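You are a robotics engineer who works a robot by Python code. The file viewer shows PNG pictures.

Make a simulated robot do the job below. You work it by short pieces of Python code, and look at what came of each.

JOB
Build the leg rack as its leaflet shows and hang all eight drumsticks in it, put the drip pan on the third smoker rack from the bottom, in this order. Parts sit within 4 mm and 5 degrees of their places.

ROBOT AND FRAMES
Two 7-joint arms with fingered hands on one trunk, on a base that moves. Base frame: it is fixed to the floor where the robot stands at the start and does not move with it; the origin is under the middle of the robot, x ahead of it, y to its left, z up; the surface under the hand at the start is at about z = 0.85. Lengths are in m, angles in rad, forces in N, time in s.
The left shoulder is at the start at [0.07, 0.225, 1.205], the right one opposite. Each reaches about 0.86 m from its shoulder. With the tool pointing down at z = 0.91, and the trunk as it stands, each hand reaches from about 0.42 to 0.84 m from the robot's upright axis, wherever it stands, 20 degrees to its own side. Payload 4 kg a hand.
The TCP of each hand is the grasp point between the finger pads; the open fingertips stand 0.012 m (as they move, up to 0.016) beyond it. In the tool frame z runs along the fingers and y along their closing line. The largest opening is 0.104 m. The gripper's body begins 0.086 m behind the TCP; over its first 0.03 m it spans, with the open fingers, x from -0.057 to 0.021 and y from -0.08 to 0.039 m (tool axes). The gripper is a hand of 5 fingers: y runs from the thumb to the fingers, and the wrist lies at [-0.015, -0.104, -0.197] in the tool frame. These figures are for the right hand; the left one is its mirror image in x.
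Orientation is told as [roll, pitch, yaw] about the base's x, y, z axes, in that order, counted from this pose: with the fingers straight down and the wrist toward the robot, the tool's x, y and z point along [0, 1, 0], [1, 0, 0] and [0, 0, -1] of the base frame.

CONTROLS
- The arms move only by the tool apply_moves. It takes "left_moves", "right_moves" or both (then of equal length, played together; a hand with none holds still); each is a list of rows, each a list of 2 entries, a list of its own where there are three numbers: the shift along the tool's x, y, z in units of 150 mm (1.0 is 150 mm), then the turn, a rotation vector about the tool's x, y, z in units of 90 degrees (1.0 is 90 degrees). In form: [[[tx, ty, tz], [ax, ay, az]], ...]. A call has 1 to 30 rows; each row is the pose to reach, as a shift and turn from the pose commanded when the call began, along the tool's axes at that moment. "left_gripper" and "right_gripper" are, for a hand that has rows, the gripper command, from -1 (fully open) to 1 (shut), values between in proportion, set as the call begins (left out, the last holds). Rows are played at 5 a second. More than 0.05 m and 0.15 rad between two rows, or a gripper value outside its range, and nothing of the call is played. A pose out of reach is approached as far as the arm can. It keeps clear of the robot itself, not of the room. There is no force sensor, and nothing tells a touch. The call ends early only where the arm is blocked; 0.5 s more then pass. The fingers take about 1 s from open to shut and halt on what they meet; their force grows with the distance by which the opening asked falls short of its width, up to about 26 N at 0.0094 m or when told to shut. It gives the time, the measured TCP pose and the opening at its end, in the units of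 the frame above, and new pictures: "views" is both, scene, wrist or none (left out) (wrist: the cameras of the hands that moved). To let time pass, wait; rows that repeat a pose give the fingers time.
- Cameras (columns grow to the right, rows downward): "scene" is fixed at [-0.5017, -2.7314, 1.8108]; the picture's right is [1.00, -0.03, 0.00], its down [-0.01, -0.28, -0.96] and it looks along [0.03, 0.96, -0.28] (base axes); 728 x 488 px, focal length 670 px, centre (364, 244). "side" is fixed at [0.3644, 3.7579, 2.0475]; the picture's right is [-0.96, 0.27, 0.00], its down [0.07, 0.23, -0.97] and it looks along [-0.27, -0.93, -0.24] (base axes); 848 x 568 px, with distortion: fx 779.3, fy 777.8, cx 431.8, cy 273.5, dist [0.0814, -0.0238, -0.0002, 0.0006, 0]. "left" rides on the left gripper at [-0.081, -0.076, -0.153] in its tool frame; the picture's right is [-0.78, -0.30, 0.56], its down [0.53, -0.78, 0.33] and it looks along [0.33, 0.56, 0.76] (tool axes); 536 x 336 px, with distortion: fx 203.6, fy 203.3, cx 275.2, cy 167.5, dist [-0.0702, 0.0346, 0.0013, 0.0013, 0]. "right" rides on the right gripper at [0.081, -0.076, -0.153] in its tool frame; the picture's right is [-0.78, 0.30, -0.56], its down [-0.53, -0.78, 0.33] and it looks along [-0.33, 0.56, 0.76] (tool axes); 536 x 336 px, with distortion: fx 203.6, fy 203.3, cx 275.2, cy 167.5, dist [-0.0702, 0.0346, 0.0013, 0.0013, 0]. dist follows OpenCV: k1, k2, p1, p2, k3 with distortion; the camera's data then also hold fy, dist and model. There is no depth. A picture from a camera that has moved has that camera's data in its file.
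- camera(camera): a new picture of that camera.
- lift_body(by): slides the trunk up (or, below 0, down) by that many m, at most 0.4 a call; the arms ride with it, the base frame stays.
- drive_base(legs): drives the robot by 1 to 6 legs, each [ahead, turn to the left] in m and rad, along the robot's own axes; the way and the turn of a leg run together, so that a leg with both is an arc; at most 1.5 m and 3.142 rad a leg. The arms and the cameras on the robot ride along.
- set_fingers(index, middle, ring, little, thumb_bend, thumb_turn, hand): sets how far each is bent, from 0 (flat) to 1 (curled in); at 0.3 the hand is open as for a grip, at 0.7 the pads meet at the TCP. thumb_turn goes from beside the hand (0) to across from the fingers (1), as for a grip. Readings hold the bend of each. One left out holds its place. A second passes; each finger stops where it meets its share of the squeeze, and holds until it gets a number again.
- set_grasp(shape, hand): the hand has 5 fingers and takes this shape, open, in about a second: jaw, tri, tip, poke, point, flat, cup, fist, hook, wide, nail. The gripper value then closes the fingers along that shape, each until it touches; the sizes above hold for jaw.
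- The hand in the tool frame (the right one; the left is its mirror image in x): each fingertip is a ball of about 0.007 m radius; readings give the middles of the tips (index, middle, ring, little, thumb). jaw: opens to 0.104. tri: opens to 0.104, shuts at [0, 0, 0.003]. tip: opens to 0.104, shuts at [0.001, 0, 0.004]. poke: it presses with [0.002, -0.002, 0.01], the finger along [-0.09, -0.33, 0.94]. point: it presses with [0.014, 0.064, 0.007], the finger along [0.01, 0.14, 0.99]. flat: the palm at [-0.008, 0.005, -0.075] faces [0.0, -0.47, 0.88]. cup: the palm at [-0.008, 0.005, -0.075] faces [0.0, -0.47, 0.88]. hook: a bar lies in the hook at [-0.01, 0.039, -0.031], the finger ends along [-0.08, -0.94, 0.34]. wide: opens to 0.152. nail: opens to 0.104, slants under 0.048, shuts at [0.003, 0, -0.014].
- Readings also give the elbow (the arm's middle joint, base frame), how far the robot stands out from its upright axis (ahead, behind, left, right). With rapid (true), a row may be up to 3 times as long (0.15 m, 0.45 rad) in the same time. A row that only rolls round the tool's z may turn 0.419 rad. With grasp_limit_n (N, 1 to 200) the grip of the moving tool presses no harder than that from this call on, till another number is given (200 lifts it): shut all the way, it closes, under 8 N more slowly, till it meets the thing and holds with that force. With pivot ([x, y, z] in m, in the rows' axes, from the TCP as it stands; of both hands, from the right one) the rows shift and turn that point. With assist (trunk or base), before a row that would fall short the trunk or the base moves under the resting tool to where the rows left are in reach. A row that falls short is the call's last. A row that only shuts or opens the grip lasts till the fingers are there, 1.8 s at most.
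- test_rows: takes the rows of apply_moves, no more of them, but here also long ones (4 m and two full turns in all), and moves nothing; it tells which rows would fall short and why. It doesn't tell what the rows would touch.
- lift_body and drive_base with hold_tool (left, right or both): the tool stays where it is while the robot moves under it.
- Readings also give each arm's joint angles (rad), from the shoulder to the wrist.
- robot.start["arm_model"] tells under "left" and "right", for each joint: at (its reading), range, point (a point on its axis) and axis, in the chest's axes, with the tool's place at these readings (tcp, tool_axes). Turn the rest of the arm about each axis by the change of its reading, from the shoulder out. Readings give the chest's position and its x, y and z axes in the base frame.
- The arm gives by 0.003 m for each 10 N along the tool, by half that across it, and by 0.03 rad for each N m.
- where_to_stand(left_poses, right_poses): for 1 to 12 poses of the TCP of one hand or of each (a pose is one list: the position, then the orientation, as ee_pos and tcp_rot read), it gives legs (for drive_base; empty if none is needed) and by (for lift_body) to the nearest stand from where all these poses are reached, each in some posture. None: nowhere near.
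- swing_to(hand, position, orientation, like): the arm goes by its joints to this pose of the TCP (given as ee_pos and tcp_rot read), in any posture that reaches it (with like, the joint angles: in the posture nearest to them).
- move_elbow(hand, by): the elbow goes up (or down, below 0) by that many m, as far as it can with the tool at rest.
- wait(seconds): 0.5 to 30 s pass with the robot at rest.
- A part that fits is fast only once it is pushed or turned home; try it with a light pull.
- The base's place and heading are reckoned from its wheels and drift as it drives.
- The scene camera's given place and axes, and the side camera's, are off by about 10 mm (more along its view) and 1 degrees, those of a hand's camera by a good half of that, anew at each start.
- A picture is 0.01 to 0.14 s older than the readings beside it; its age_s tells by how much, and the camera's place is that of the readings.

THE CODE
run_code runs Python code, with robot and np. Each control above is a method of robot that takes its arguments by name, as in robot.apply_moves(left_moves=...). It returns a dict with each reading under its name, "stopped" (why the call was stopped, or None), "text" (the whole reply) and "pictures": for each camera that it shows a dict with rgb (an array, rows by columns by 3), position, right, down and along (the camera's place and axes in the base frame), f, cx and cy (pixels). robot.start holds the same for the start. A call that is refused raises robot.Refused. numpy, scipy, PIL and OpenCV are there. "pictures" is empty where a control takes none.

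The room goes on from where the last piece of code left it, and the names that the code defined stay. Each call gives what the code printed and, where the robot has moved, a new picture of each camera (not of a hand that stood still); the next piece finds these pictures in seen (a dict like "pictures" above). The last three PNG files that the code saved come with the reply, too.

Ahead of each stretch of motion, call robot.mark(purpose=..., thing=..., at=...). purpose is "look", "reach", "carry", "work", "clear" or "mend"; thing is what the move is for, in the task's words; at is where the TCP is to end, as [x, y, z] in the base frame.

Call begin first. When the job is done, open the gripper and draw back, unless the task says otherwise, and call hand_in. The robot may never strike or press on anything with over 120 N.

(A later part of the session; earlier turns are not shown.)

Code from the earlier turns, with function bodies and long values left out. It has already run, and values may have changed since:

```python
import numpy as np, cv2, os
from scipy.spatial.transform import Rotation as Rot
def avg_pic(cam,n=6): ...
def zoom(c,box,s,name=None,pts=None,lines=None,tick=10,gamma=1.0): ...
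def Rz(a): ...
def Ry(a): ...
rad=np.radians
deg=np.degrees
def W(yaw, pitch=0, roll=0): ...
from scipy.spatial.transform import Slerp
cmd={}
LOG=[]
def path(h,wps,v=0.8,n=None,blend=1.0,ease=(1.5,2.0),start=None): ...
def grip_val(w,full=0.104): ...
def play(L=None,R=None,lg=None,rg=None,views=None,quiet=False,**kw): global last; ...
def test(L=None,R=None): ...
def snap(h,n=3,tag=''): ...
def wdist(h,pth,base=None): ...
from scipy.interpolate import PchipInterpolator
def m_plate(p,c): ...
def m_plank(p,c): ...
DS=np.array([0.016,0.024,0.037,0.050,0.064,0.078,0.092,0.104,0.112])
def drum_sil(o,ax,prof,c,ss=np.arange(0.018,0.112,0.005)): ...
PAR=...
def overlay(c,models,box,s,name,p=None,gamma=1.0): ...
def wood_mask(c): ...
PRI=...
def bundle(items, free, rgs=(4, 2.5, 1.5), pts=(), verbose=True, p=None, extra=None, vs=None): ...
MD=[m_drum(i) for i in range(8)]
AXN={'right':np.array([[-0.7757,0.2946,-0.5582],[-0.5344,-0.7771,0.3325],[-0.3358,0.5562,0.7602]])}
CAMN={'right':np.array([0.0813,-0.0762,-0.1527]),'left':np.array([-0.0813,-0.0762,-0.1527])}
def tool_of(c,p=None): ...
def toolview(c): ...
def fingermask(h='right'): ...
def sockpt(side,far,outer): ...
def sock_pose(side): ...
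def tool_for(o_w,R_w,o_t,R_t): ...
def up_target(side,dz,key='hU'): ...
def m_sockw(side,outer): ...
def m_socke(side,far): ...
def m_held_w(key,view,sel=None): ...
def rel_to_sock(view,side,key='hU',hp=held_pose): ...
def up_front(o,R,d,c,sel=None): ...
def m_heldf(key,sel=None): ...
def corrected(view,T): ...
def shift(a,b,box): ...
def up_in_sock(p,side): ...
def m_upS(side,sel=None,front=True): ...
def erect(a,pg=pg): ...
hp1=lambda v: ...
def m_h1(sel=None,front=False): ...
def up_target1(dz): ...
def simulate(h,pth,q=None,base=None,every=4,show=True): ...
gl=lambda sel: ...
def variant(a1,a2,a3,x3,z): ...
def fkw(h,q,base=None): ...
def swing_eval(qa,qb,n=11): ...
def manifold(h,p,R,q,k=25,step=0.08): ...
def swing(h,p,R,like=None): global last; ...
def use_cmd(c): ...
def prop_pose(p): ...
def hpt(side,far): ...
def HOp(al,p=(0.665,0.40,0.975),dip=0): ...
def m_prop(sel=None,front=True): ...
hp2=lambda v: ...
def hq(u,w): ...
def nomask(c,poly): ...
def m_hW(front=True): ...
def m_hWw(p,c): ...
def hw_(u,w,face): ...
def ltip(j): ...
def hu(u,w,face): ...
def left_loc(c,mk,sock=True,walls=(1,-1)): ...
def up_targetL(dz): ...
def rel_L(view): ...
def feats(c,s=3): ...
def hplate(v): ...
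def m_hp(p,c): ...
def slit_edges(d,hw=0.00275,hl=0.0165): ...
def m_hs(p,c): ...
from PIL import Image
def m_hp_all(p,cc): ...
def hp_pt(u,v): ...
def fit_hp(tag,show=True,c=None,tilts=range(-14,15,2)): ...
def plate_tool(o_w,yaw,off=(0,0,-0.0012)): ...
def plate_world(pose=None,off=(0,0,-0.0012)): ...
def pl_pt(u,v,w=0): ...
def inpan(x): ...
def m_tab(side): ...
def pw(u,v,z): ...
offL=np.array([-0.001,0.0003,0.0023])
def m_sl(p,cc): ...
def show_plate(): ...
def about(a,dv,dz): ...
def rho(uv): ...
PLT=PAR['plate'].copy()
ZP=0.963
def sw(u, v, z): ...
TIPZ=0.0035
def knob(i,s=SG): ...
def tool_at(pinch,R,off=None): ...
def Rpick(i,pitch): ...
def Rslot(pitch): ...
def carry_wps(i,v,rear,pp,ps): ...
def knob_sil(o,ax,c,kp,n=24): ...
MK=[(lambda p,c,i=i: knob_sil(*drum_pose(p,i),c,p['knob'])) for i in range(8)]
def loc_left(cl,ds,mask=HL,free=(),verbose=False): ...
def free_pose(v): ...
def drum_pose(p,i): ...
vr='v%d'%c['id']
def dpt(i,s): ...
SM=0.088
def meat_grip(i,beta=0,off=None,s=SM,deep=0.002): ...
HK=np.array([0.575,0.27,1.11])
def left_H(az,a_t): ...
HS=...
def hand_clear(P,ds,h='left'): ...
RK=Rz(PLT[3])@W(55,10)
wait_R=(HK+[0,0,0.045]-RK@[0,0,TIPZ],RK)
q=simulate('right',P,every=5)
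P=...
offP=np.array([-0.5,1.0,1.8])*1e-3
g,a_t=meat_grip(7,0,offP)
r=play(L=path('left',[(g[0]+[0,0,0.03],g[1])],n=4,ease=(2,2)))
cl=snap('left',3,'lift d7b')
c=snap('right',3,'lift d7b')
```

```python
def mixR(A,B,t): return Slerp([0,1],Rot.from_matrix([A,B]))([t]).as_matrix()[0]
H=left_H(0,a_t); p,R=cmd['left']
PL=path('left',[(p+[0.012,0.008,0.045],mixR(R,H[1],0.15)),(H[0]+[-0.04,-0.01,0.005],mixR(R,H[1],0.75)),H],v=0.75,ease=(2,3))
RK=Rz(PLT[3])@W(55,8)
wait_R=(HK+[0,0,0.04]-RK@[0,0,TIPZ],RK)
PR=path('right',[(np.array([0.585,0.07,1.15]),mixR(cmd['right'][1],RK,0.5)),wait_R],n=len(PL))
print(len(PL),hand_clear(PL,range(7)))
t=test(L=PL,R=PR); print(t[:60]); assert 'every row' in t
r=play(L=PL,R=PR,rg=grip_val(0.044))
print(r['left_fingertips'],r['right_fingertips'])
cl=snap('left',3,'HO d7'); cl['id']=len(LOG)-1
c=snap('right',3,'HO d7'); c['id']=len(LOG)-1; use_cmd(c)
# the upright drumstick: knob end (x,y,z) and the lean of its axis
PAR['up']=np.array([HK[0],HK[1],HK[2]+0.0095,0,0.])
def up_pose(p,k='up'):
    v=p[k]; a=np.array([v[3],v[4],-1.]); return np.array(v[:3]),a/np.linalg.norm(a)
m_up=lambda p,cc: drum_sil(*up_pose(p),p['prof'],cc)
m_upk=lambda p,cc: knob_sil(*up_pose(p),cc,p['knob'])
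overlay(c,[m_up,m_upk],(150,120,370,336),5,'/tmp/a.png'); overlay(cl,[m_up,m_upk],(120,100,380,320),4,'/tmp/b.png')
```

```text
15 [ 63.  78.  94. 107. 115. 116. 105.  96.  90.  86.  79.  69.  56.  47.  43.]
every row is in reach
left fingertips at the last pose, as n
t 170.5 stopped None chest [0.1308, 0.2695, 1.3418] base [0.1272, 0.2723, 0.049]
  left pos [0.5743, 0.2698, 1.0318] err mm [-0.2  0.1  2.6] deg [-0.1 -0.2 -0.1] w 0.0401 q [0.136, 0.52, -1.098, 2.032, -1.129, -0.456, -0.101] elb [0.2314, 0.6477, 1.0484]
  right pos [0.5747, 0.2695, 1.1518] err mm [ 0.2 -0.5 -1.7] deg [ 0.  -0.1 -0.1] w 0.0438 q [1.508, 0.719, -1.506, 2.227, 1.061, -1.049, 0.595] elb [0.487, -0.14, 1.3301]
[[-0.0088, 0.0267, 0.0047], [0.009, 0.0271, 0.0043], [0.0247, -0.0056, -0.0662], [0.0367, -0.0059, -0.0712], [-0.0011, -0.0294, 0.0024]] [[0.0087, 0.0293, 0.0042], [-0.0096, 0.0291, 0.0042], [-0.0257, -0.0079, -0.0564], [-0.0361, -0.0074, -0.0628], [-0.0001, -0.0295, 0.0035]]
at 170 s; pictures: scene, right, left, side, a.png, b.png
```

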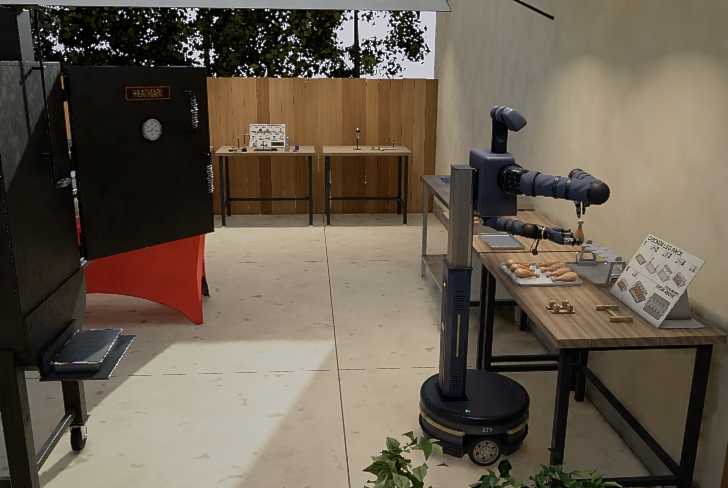

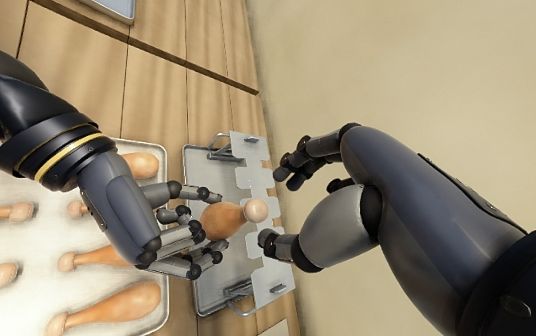

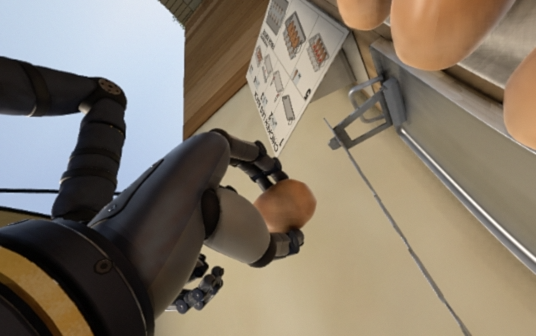

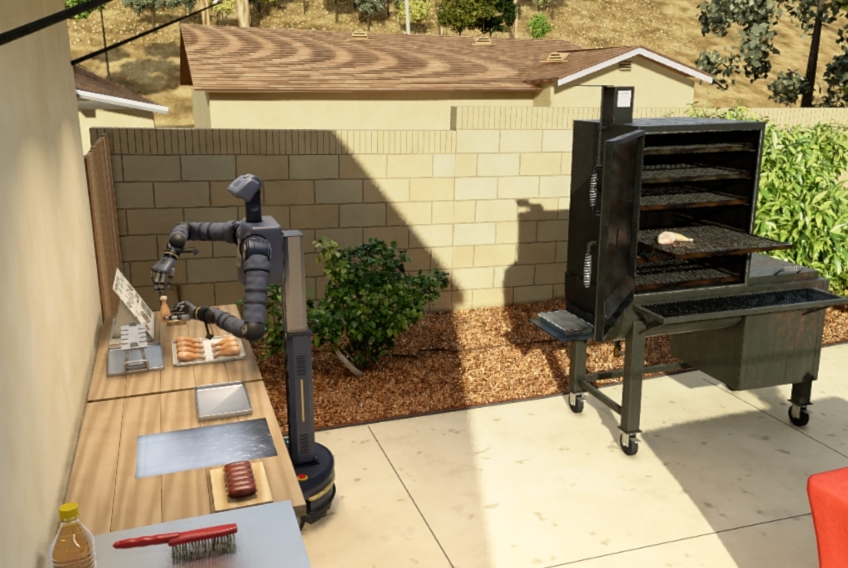

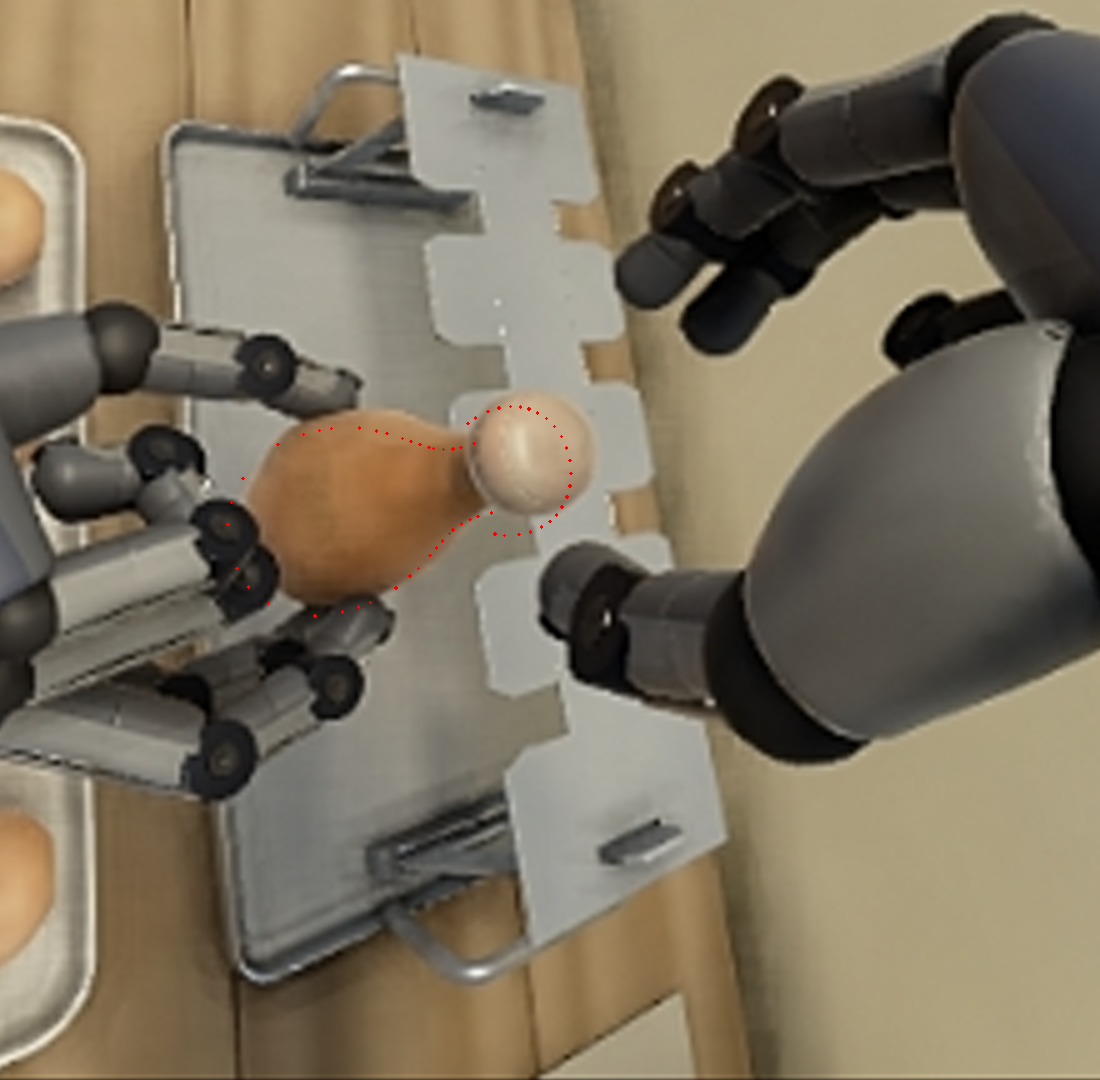

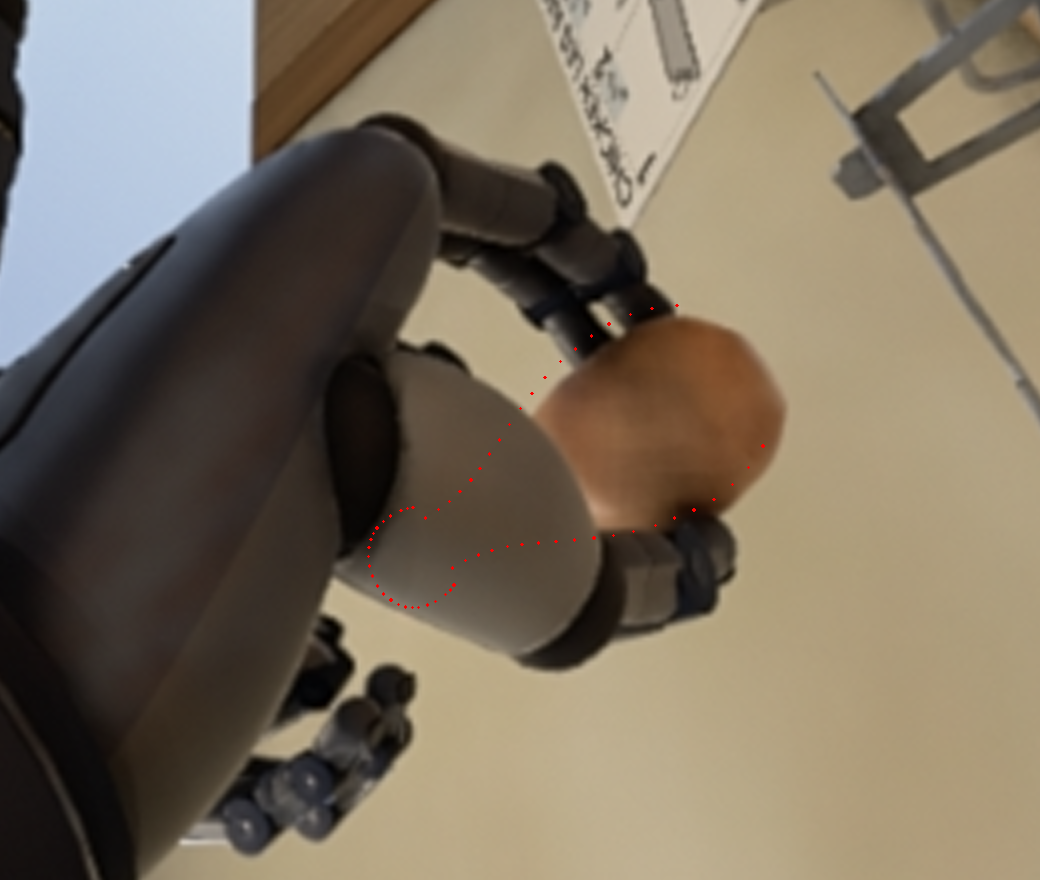

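```python
def poly_mask(polys,inv=True):
    m=np.zeros((336,536),np.uint8)
    for q in polys: cv2.fillPoly(m,[np.array(q,np.int32)],1)
    return (m==0) if inv else (m>0)
RHAND=[(268,170),(300,130),(350,118),(420,150),(536,215),(536,336),(410,336),(375,252),(310,278),(285,266),(254,252),(254,226),(295,228),(305,196),(285,196)]
LHAND_HO=[(0,45),(100,122),(140,180),(185,176),(226,190),(224,203),(204,206),(200,220),(210,240),(232,238),(226,262),(200,284),(130,272),(75,195),(0,180)]
RM_HO=poly_mask([RHAND,LHAND_HO])
LM_meat=poly_mask([[(252,196),(262,184),(272,190),(285,184),(290,172),(322,180),(324,228),(303,229),(285,227),(268,230)]],inv=False)
PLT=PAR['plate'].copy()
def ho_fit(c,cl,ds,show=True,init=None):
    vr,vl='v%d'%c['id'],'v%d'%cl['id']
    PAR[vl]=np.zeros(6)
    # left view: commanded pose plus the usual offset
    p,R=cl['cmd']; p=p+offL; cl['position']=p+R@CAMN['left']; cl['right'],cl['down'],cl['along']=AXN['left']@R.T
    mk=RM_HO.copy(); mk[195:245,195:272]=False
    bundle([(c,m_plank,'g','dark',2.5,0.5,wood_mask(c)&mk),(c,m_plate,'b','in',8,0.6,mk)]+[(c,MD[i],'rb','in',4,0.8,mk) for i in ds],[vr],rgs=(4,2),verbose=False,vs=np.array([.002]*3+[.003]*3))
    offr=tool_of(c)[0]-c['cmd'][0]
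    if init is not None: PAR['up']=np.array(init)
    PRI['up']=(PAR['up'].copy(),np.array([0.01,0.01,0.004,0.1,0.1]))
    it=[(c,m_up,'rb','in',4,0.8,RM_HO),(c,m_upk,'rb','in',2,0.8,RM_HO),(cl,m_up,'rb','in',3,0.8,LM_meat)]
    bundle(it,['up'],rgs=(7,4,2),verbose=True)
    o,a=up_pose(PAR); print('right fit-cmd',(offr*1000).round(1),'knob-HK',((o+0.0095*a-HK)*1000).round(1),'lean deg',deg(a[:2]).round(1))
    if show:
        A=overlay(c,[m_up,m_upk,m_plate],(180,160,300,270),6,None); B=overlay(cl,[m_up],(230,150,350,260),6,None)
        I=Image.new('RGB',(1440,660)); I.paste(A,(0,0)); I.paste(B,(720,0)); I.save('/tmp/a.png')
    return offr
offr=ho_fit(c,cl,[0,1,2,3,5,6],init=[HK[0]+0.004,HK[1]+0.004,HK[2]+0.0095,-0.02,0])
```

```text
{90: (46, 0.25), 89: (8, 0.54)} []
up [ 0.581   0.2729  1.1205 -0.0305 -0.0116] sd [ 1.   0.3  0.8 13.5  5.9]
right fit-cmd [ 0.1 -0.5 -1.4] knob-HK [5.7 2.8 1. ] lean deg [-1.7 -0.7]
at 170 s; pictures: a.png
```

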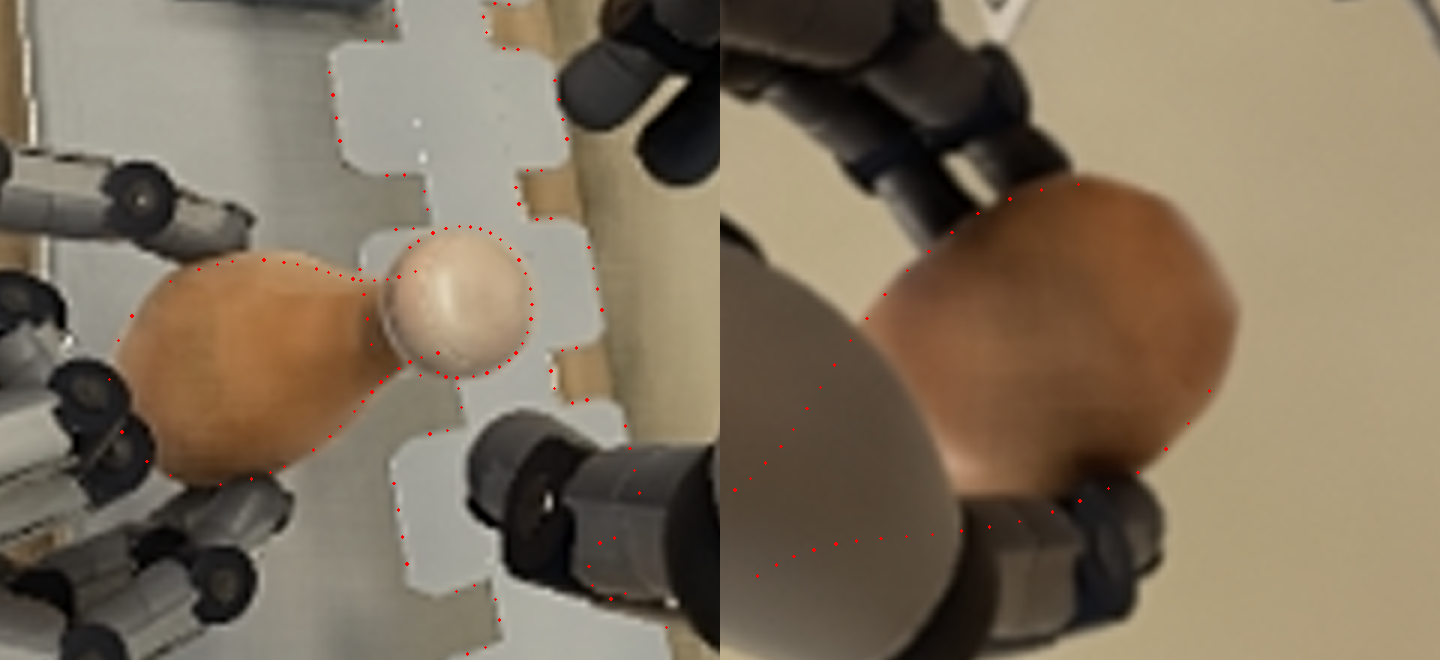

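```python
SK=0.0095; KC=np.array([0,0.001,0.0037])
def knob_grip(yaw=55,offr=np.array([0,-0.0005,-0.0003])):
    o,a=up_pose(PAR); Q=Rot.from_rotvec(np.cross([0,0,-1.],a)).as_matrix(); R=Q@Rz(PLT[3])@W(yaw,3)
    return (o+SK*a-R@KC-offr,R)
gk=knob_grip()
robot.mark(purpose='reach',thing='first drumstick',at=list(map(float,gk[0])))
r=play(R=path('right',[(gk[0]+[0,0,0.018],gk[1]),gk],n=4,ease=(1.5,2.5)),rg=grip_val(0.04),grasp_limit_n=9,quiet=True)
r=play(R=[gk],rg=1.0)
print(r['right_fingertips'],r['left_fingertips'])
cl=snap('left',3,'HO2 d7'); cl['id']=len(LOG)-1
c=snap('right',3,'HO2 d7'); c['id']=len(LOG)-1; use_cmd(c)
overlay(c,[m_up,m_upk],(170,150,330,290),7,'/tmp/a.png')
cs_=avg_pic('scene',3); cd_=avg_pic('side',3)
A=zoom(cs_,(555,195,605,255),12,tick=0); B=zoom(cd_,(140,270,200,330),12,tick=0)
I=Image.new('RGB',(A.width+B.width,A.height)); I.paste(A,(0,0)); I.paste(B,(A.width,0)); I.save('/tmp/c.png')
```

```text
t 172.8 stopped None chest [0.1311, 0.2696, 1.3418] base [0.1272, 0.2723, 0.049]
  right pos [0.5799, 0.2737, 1.1141] err mm [-0.2  1.2 -0.9] deg [-0.   0.3 -0. ] w 0.0207 q [1.447, 0.684, -1.538, 2.114, 1.143, -1.009, 0.52] elb [0.4868, -0.1298, 1.3084]
[[0.0094, 0.0159, 0.0037], [-0.0093, 0.0161, 0.0043], [-0.0252, -0.0077, -0.0574], [-0.0365, -0.0082, -0.0636], [-0.0003, -0.0199, 0.0037]] [[-0.0088, 0.0267, 0.0047], [0.009, 0.0271, 0.0043], [0.0247, -0.0056, -0.0662], [0.0367, -0.0059, -0.0712], [-0.0011, -0.0294, 0.0024]]
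at 173 s; pictures: scene, right, side, a.png, c.png
```

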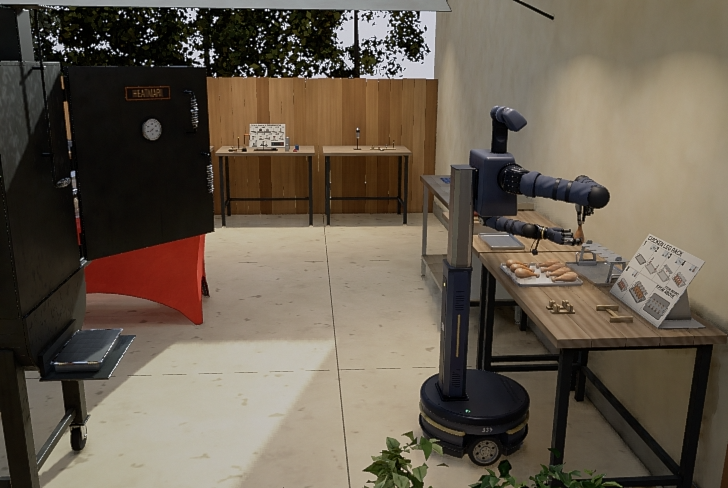

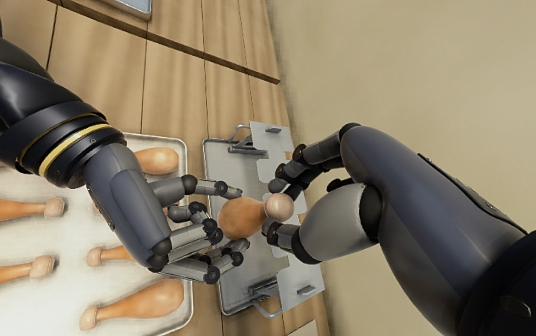

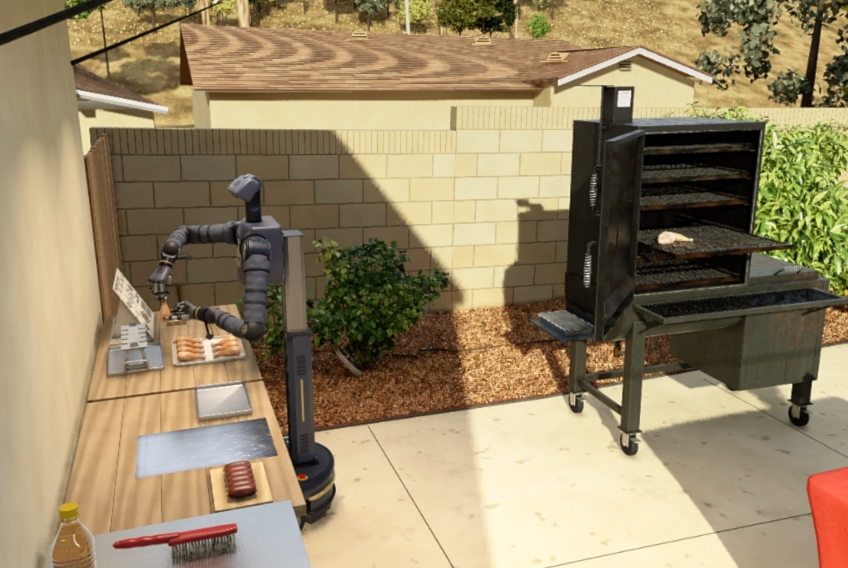

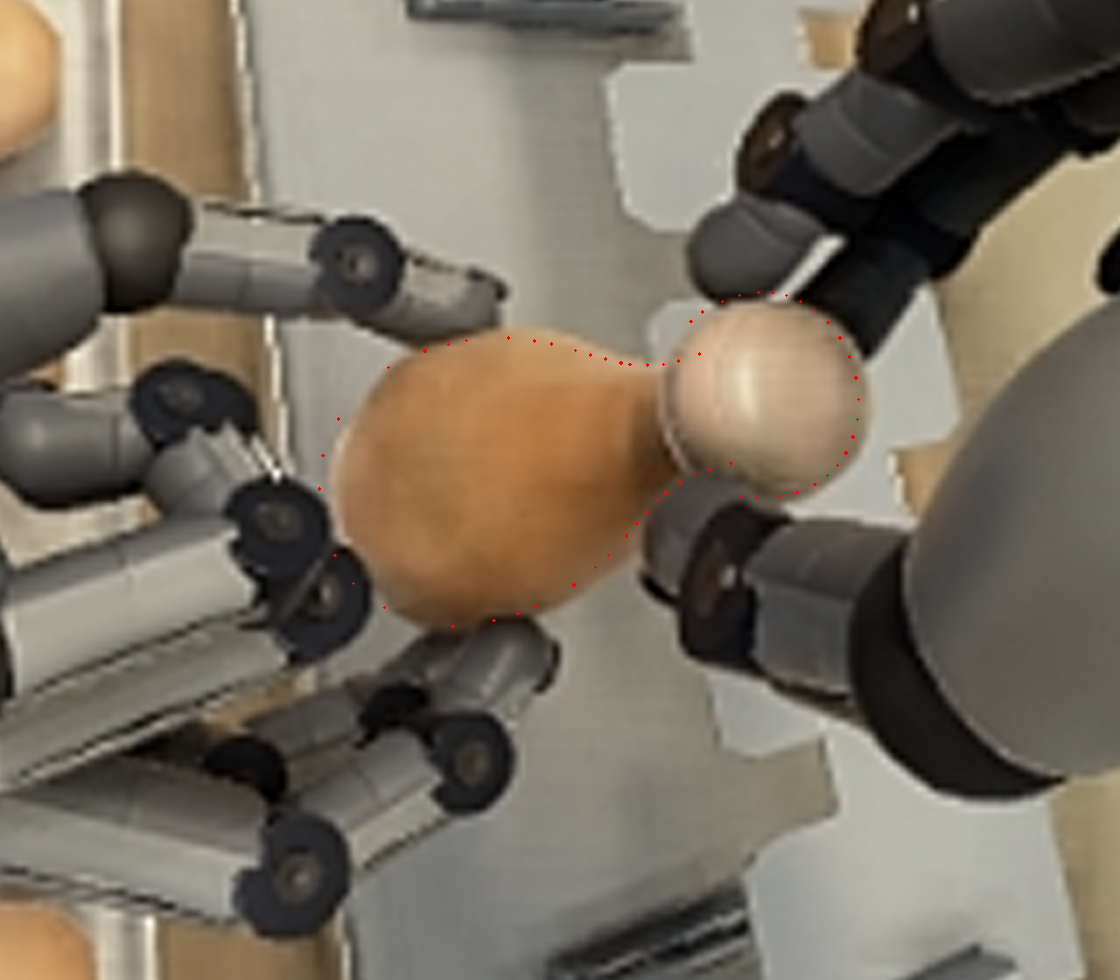

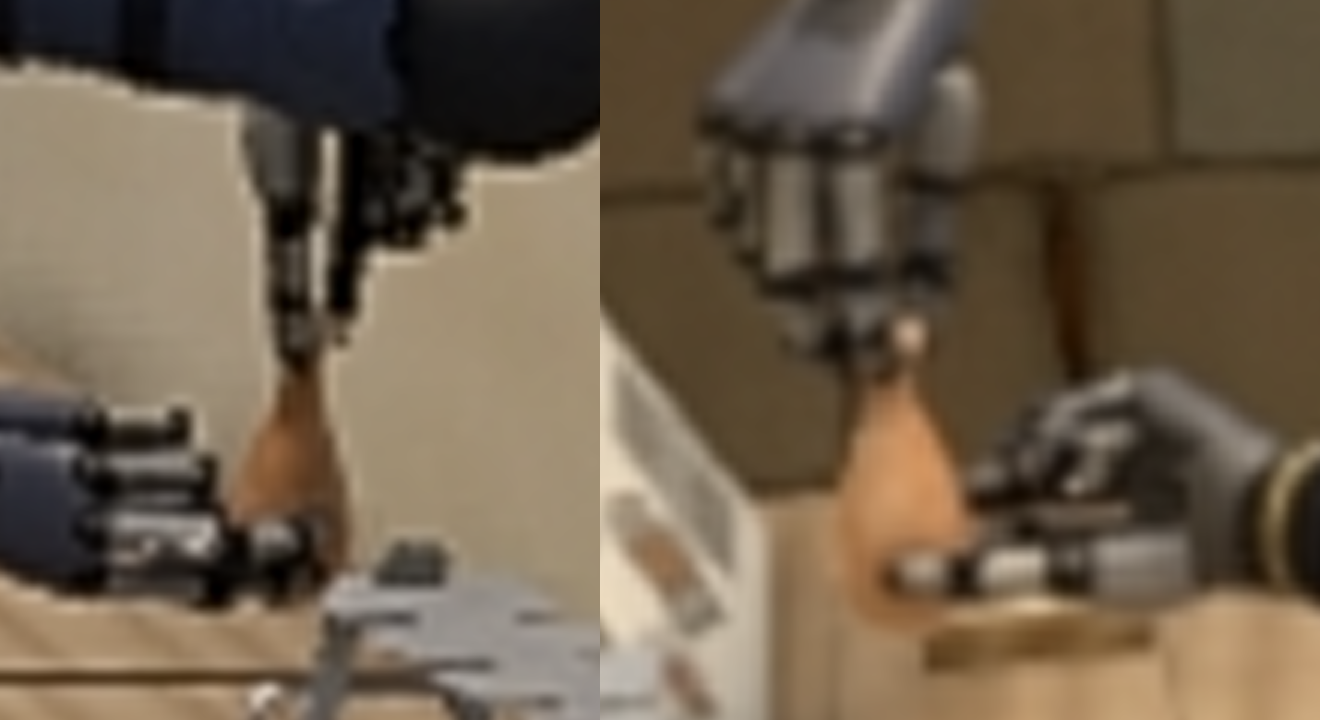

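```python
PAR['hD']=np.array([0,-0.001,0.0037-SK,0,0.0])
def held_pose(p):
    v=p['hD']; a=np.array([v[3],v[4],1.]); return np.array(v[:3]),a/np.linalg.norm(a)
m_hd=lambda p,cc: drum_sil(*held_pose(p),p['prof'],cc,ss=np.arange(0.033,0.112,0.004))
m_hdk=lambda p,cc: knob_sil(*held_pose(p),cc,p['knob'])
HDM=poly_mask([[(258,226),(268,217),(282,222),(300,226),(300,260),(256,260)],[(266,178),(300,170),(300,203),(293,201),(286,193),(274,193),(266,192)]])
def held_fit(c,extra_mask=None,name='/tmp/a.png'):
    tv=toolview(c); mk=HDM if extra_mask is None else HDM&extra_mask
    t=c['tips']; cy=(t[0,1]+t[1,1])/2; yc=t[4,1]+(cy-t[4,1])*19/35.7; xc=(t[0,0]+t[1,0])/2
    PRI['hD']=(np.array([xc,yc,0.0037-SK,0,0]),np.array([0.0007,0.0007,0.004,0.1,0.1])); PAR['hD'][:2]=xc,yc
    bundle([(tv,m_hd,'rb','in',3,0.8,mk),(tv,m_hdk,'rb','in',2,0.8,mk)],['hD'],rgs=(6,3,2),verbose=False)
    v=PAR['hD']; o,a=held_pose(PAR); print('held: knob end',(v[:3]*1000).round(1),'tips at s',round((0.0038-v[2])*1000,1),'lean',deg(v[3:]).round(1),'world lean',deg((c['cmd'][1]@a)[:2]).round(1))
    if name: overlay(tv,[m_hd,m_hdk],(190,160,320,270),7,name)
held_fit(c,name=None)
robot.mark(purpose='clear',thing='first drumstick',at=list(map(float,cmd['left'][0]+[-0.03,0,0])))
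p,R=cmd['left']
r=play(L=[(p+[d,0,0],R) for d in (0,0,-0.008,-0.02,-0.03)],lg=grip_val(0.06))
print(r['right_fingertips'])
c=snap('right',3,'HO3 d7'); c['id']=len(LOG)-1; use_cmd(c); held_fit(c)
```

```text
held: knob end [-0.  -0.7 -9.6] tips at s 13.4 lean [ 1.  -0.8] world lean [-0.1 -0.6]
t 175.2 stopped None chest [0.1311, 0.2696, 1.3418] base [0.1272, 0.2723, 0.049]
  left pos [0.544, 0.2712, 1.0316] err mm [-0.5  1.5  2.4] deg [ 0.  0. -0.] w 0.0609 q [0.059, 0.538, -1.112, 2.087, -1.196, -0.48, -0.105] elb [0.206, 0.652, 1.0497]
[[0.0087, 0.0146, 0.0043], [-0.0093, 0.0161, 0.0043], [-0.0246, -0.0045, -0.0647], [-0.0368, -0.0048, -0.0697], [0.0001, -0.0192, 0.0023]]
held: knob end [-0.3 -0.9 -9.4] tips at s 13.2 lean [ 1.6 -0.2] world lean [-0.3  0.2]
at 175 s; pictures: scene, left, side, a.png
```

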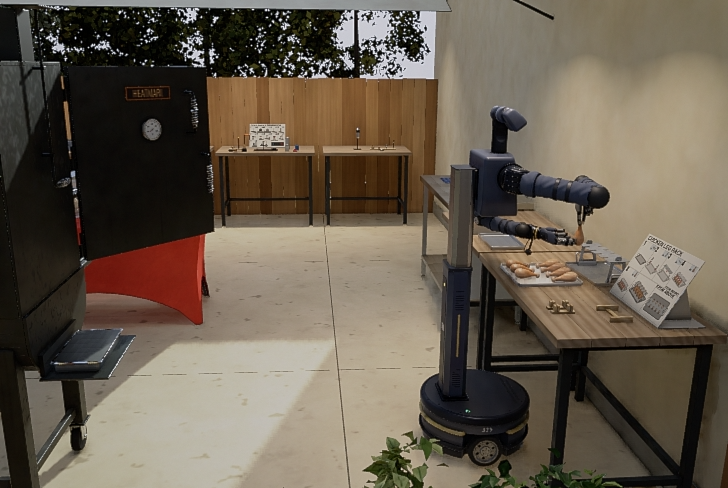

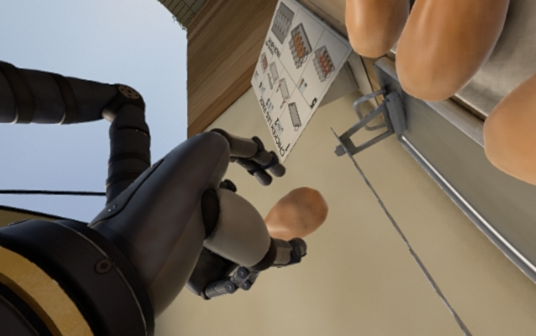

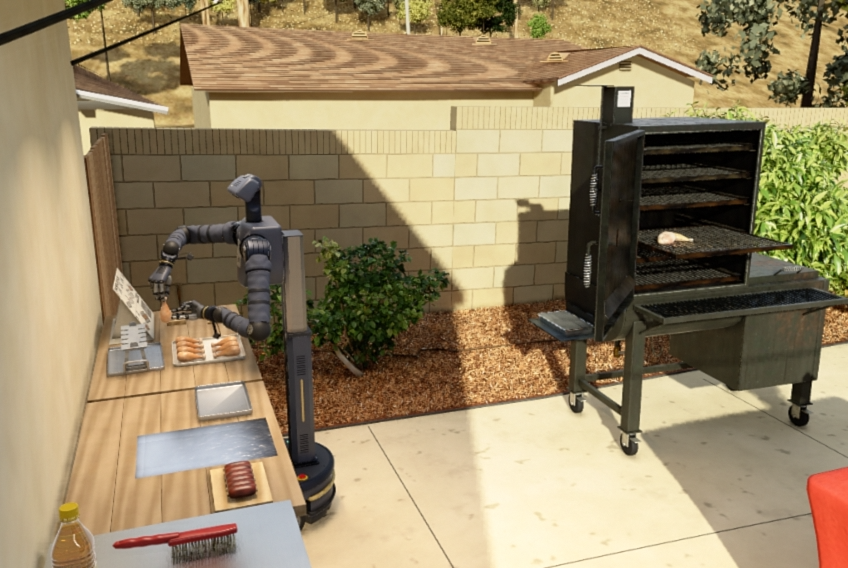

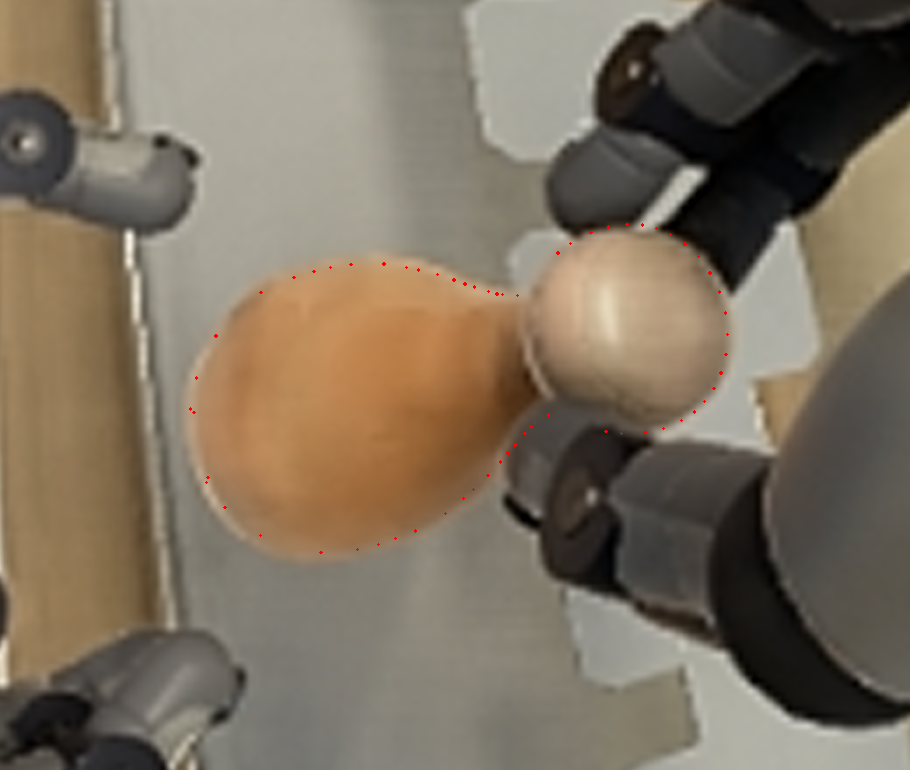

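```python
SI=0.0253
def hang_tool(u,v,s,yaw=55,offr=np.array([0,0.0,-0.0003]),z=None):
    # right tool pose that puts the held drumstick plumb with its point s at the plate's top (or at height z)
    o,a=held_pose(PAR); R=Rz(PLT[3])@W(yaw,3); aw=R@a; R=Rot.from_rotvec(np.cross(aw,[0,0,-1.])).as_matrix()@R
    return (sw(u,v,ZP if z is None else z)-R@(o+s*a)-offr,R)
_f=PchipInterpolator(np.r_[0,0.0135,0.0136,DS,0.118],np.r_[0.013,0.013,0.0074,PAR['prof'],0.004])
def drum_clear(P,start=None):
    o,a=held_pose(PAR); out=[]; pts_=[start or cmd['right']]+list(P); ss=np.arange(0.0,0.118,0.001); rr=_f(ss)
    for (p0,R0_),(p1,R1) in zip(pts_[:-1],pts_[1:]):
        m=1
        for t in (0.33,0.66,1):
            X=(p0+R0_@o)*(1-t)+(p1+R1@o)*t+ss[:,None]*(R1@a); L=(X-sw(0,0,0))@Rz(PLT[3])
            dz=np.maximum(0,np.maximum(L[:,2]-ZP,ZP-0.003-L[:,2])); du=np.maximum(0,np.abs(L[:,0])-0.05-rr)
            d1=np.hypot(dz,du).min()
            d2=np.hypot(np.maximum(0,L[:,2]-0.867),np.maximum(0,np.abs(np.abs(L[:,0])-0.106)-0.004-rr)).min()
            m=min(m,d1,d2)
        out.append(m)
    return (np.array(out)*1000).round(0)
def right_to_rear(v,yaw=55,n=None):
    return path('right',[hang_tool(0.02,v,SI,yaw,z=1.088),hang_tool(0.087,v,SI,yaw,z=1.085),hang_tool(0.085,v,SI,yaw,z=1.01),hang_tool(0.064,v,SI,yaw)],v=0.6,ease=(2.5,3),n=n,blend=0.8)
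def left_to_hover(i,n=None,dy=-0.0015):
    g,_=meat_grip(i,0,offP); g=(g[0]+[0,dy,0],g[1]); p,R=cmd['left']
    return path('left',[(p+[-0.05,0,0.0],mixR(R,g[1],0.2)),(g[0]+[0.03,0,0.11],mixR(R,g[1],0.88)),(g[0]+[0,0,0.045],g[1])],v=0.85,ease=(1.5,2.5),n=n),g
PR=right_to_rear(-0.096); PL,g=left_to_hover(6)
print(len(PR),len(PL),drum_clear(PR),hand_clear(PL,range(7)),wdist('left',PL).min()); simulate('left',PL,every=5)
t=test(L=PL,R=PR); print(t[:60])
```

```text
15 16 [79. 67. 51. 40. 38. 36. 34. 33. 29. 21. 11.  9.  9.  7.  6.] [ 49.  57.  67.  82.  99. 117. 135. 145. 140. 136. 130. 125. 112.  85.  64.  57.] 0.24788543324567092
0 [ 0.07  0.55 -1.13  2.11 -1.1  -0.51 -0.16] dq 0.09 e 0.0 elb [0.21 0.65 1.05]
5 [ 0.19  0.54 -1.26  2.43 -0.26 -1.07 -0.46] dq 0.13 e 0.0 elb [0.24 0.65 1.06]
10 [ 0.22  0.4  -1.14  2.46  0.34 -1.44 -0.32] dq 0.11 e 0.0 elb [0.26 0.61 1.04]
15 [ 0.11  0.42 -1.07  2.23  0.69 -1.35 -0.31] dq 0.02 e 0.0 elb [0.23 0.62 1.04]
every row is in reach
left fingertips at the last pose, as n
at 175 s; pictures: scene, side
```

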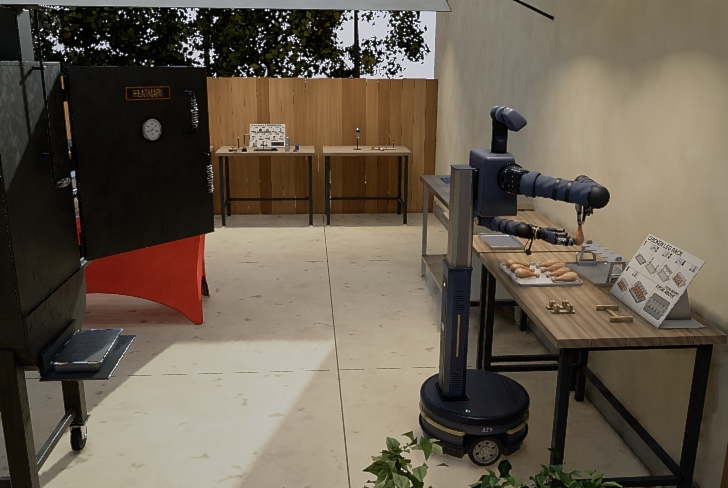

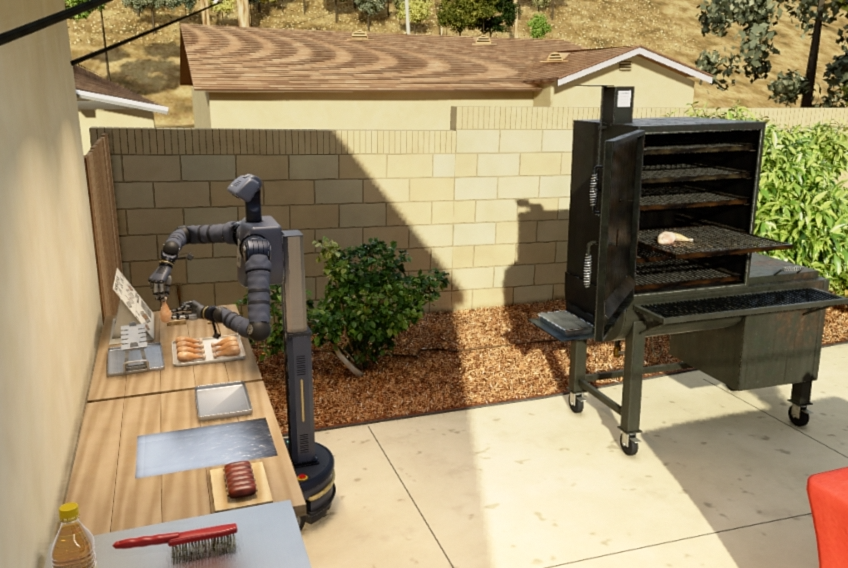

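```python
WO={'left':np.array([0.015,-0.1044,-0.1972]),'right':np.array([-0.015,-0.1044,-0.1972])}
def swing_wps(h,A,B,bump=(0.015,0,0.04),ts=(0.15,0.3,0.5,0.7,0.85)):
    wa,wb=A[0]+A[1]@WO[h],B[0]+B[1]@WO[h]; out=[]
    for t in ts:
        R=mixR(A[1],B[1],t); out.append((wa*(1-t)+wb*t+np.array(bump)*np.sin(np.pi*t)-R@WO[h],R))
    return out+[B]
def left_to_hover(i,n=None,dy=-0.0015,start=None):
    g,_=meat_grip(i,0,offP); g=(g[0]+[0,dy,0],g[1]); hv=(g[0]+[0,0,0.045],g[1])
    return path('left',swing_wps('left',start or cmd['left'],hv),v=0.9,ease=(1.5,2.5),n=n,start=start),g
PL,g=left_to_hover(6)
print(len(PL),hand_clear(PL,range(7)),wdist('left',PL).min(),[round(p[2],3) for p,R in PL])
t=test(L=PL,R=PR); print(t[:60]); assert 'every row' in t
robot.mark(purpose='carry',thing='first drumstick',at=list(map(float,hang_tool(0.0285,-0.096,SI)[0])))
r=play(L=PL,R=PR,lg=grip_val(0.058))
print(r['right_fingertips'])
c=snap('right',3,'pre d7'); c['id']=len(LOG)-1; use_cmd(c)
cl=snap('left',3,'hover d6'); cl['id']=len(LOG)-1
overlay(c,[m_plate],(60,20,380,336),3,'/tmp/b.png'); overlay(cl,MD[:7],(0,0,536,336),2,'/tmp/c.png')
overlay(toolview(c),[m_hd,m_hdk],(190,160,320,270),7,'/tmp/a.png')
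```

```text
15 [46. 54. 59. 66. 74. 82. 88. 88. 87. 85. 80. 69. 61. 58. 57.] 0.311799565809191 [np.float64(1.026), np.float64(1.015), np.float64(1.005), np.float64(0.994), np.float64(0.984), np.float64(0.974), np.float64(0.964), np.float64(0.955), np.float64(0.946), np.float64(0.938), np.float64(0.932), np.float64(0.929), np.float64(0.927), np.float64(0.927), np.float64(0.926)]
every row is in reach
left fingertips at the last pose, as n
t 178.7 stopped None chest [0.1312, 0.2697, 1.3422] base [0.1272, 0.2723, 0.049]
  left pos [0.3099, 0.2406, 0.929] err mm [-2.3 -0.2  2.5] deg [ 0.1 -0.1 -0.1] w 0.0591 q [0.309, 0.49, -1.265, 2.239, 0.723, -1.222, -0.148] elb [0.2769, 0.6427, 1.0598]
  right pos [0.7833, 0.2116, 0.9779] err mm [ 0.5 -0.  -1.3] deg [0.1 0.1 0.1] w 0.0194 q [1.225, 0.49, -1.497, 1.166, 1.564, -0.749, -0.436] elb [0.5009, -0.0754, 1.243]
[[0.0087, 0.0146, 0.0043], [-0.0093, 0.0161, 0.0043], [-0.0246, -0.004, -0.0658], [-0.0377, -0.0044, -0.0712], [0.0001, -0.0192, 0.0023]]
at 179 s; pictures: scene, right, left, side, b.png, c.png, a.png
```

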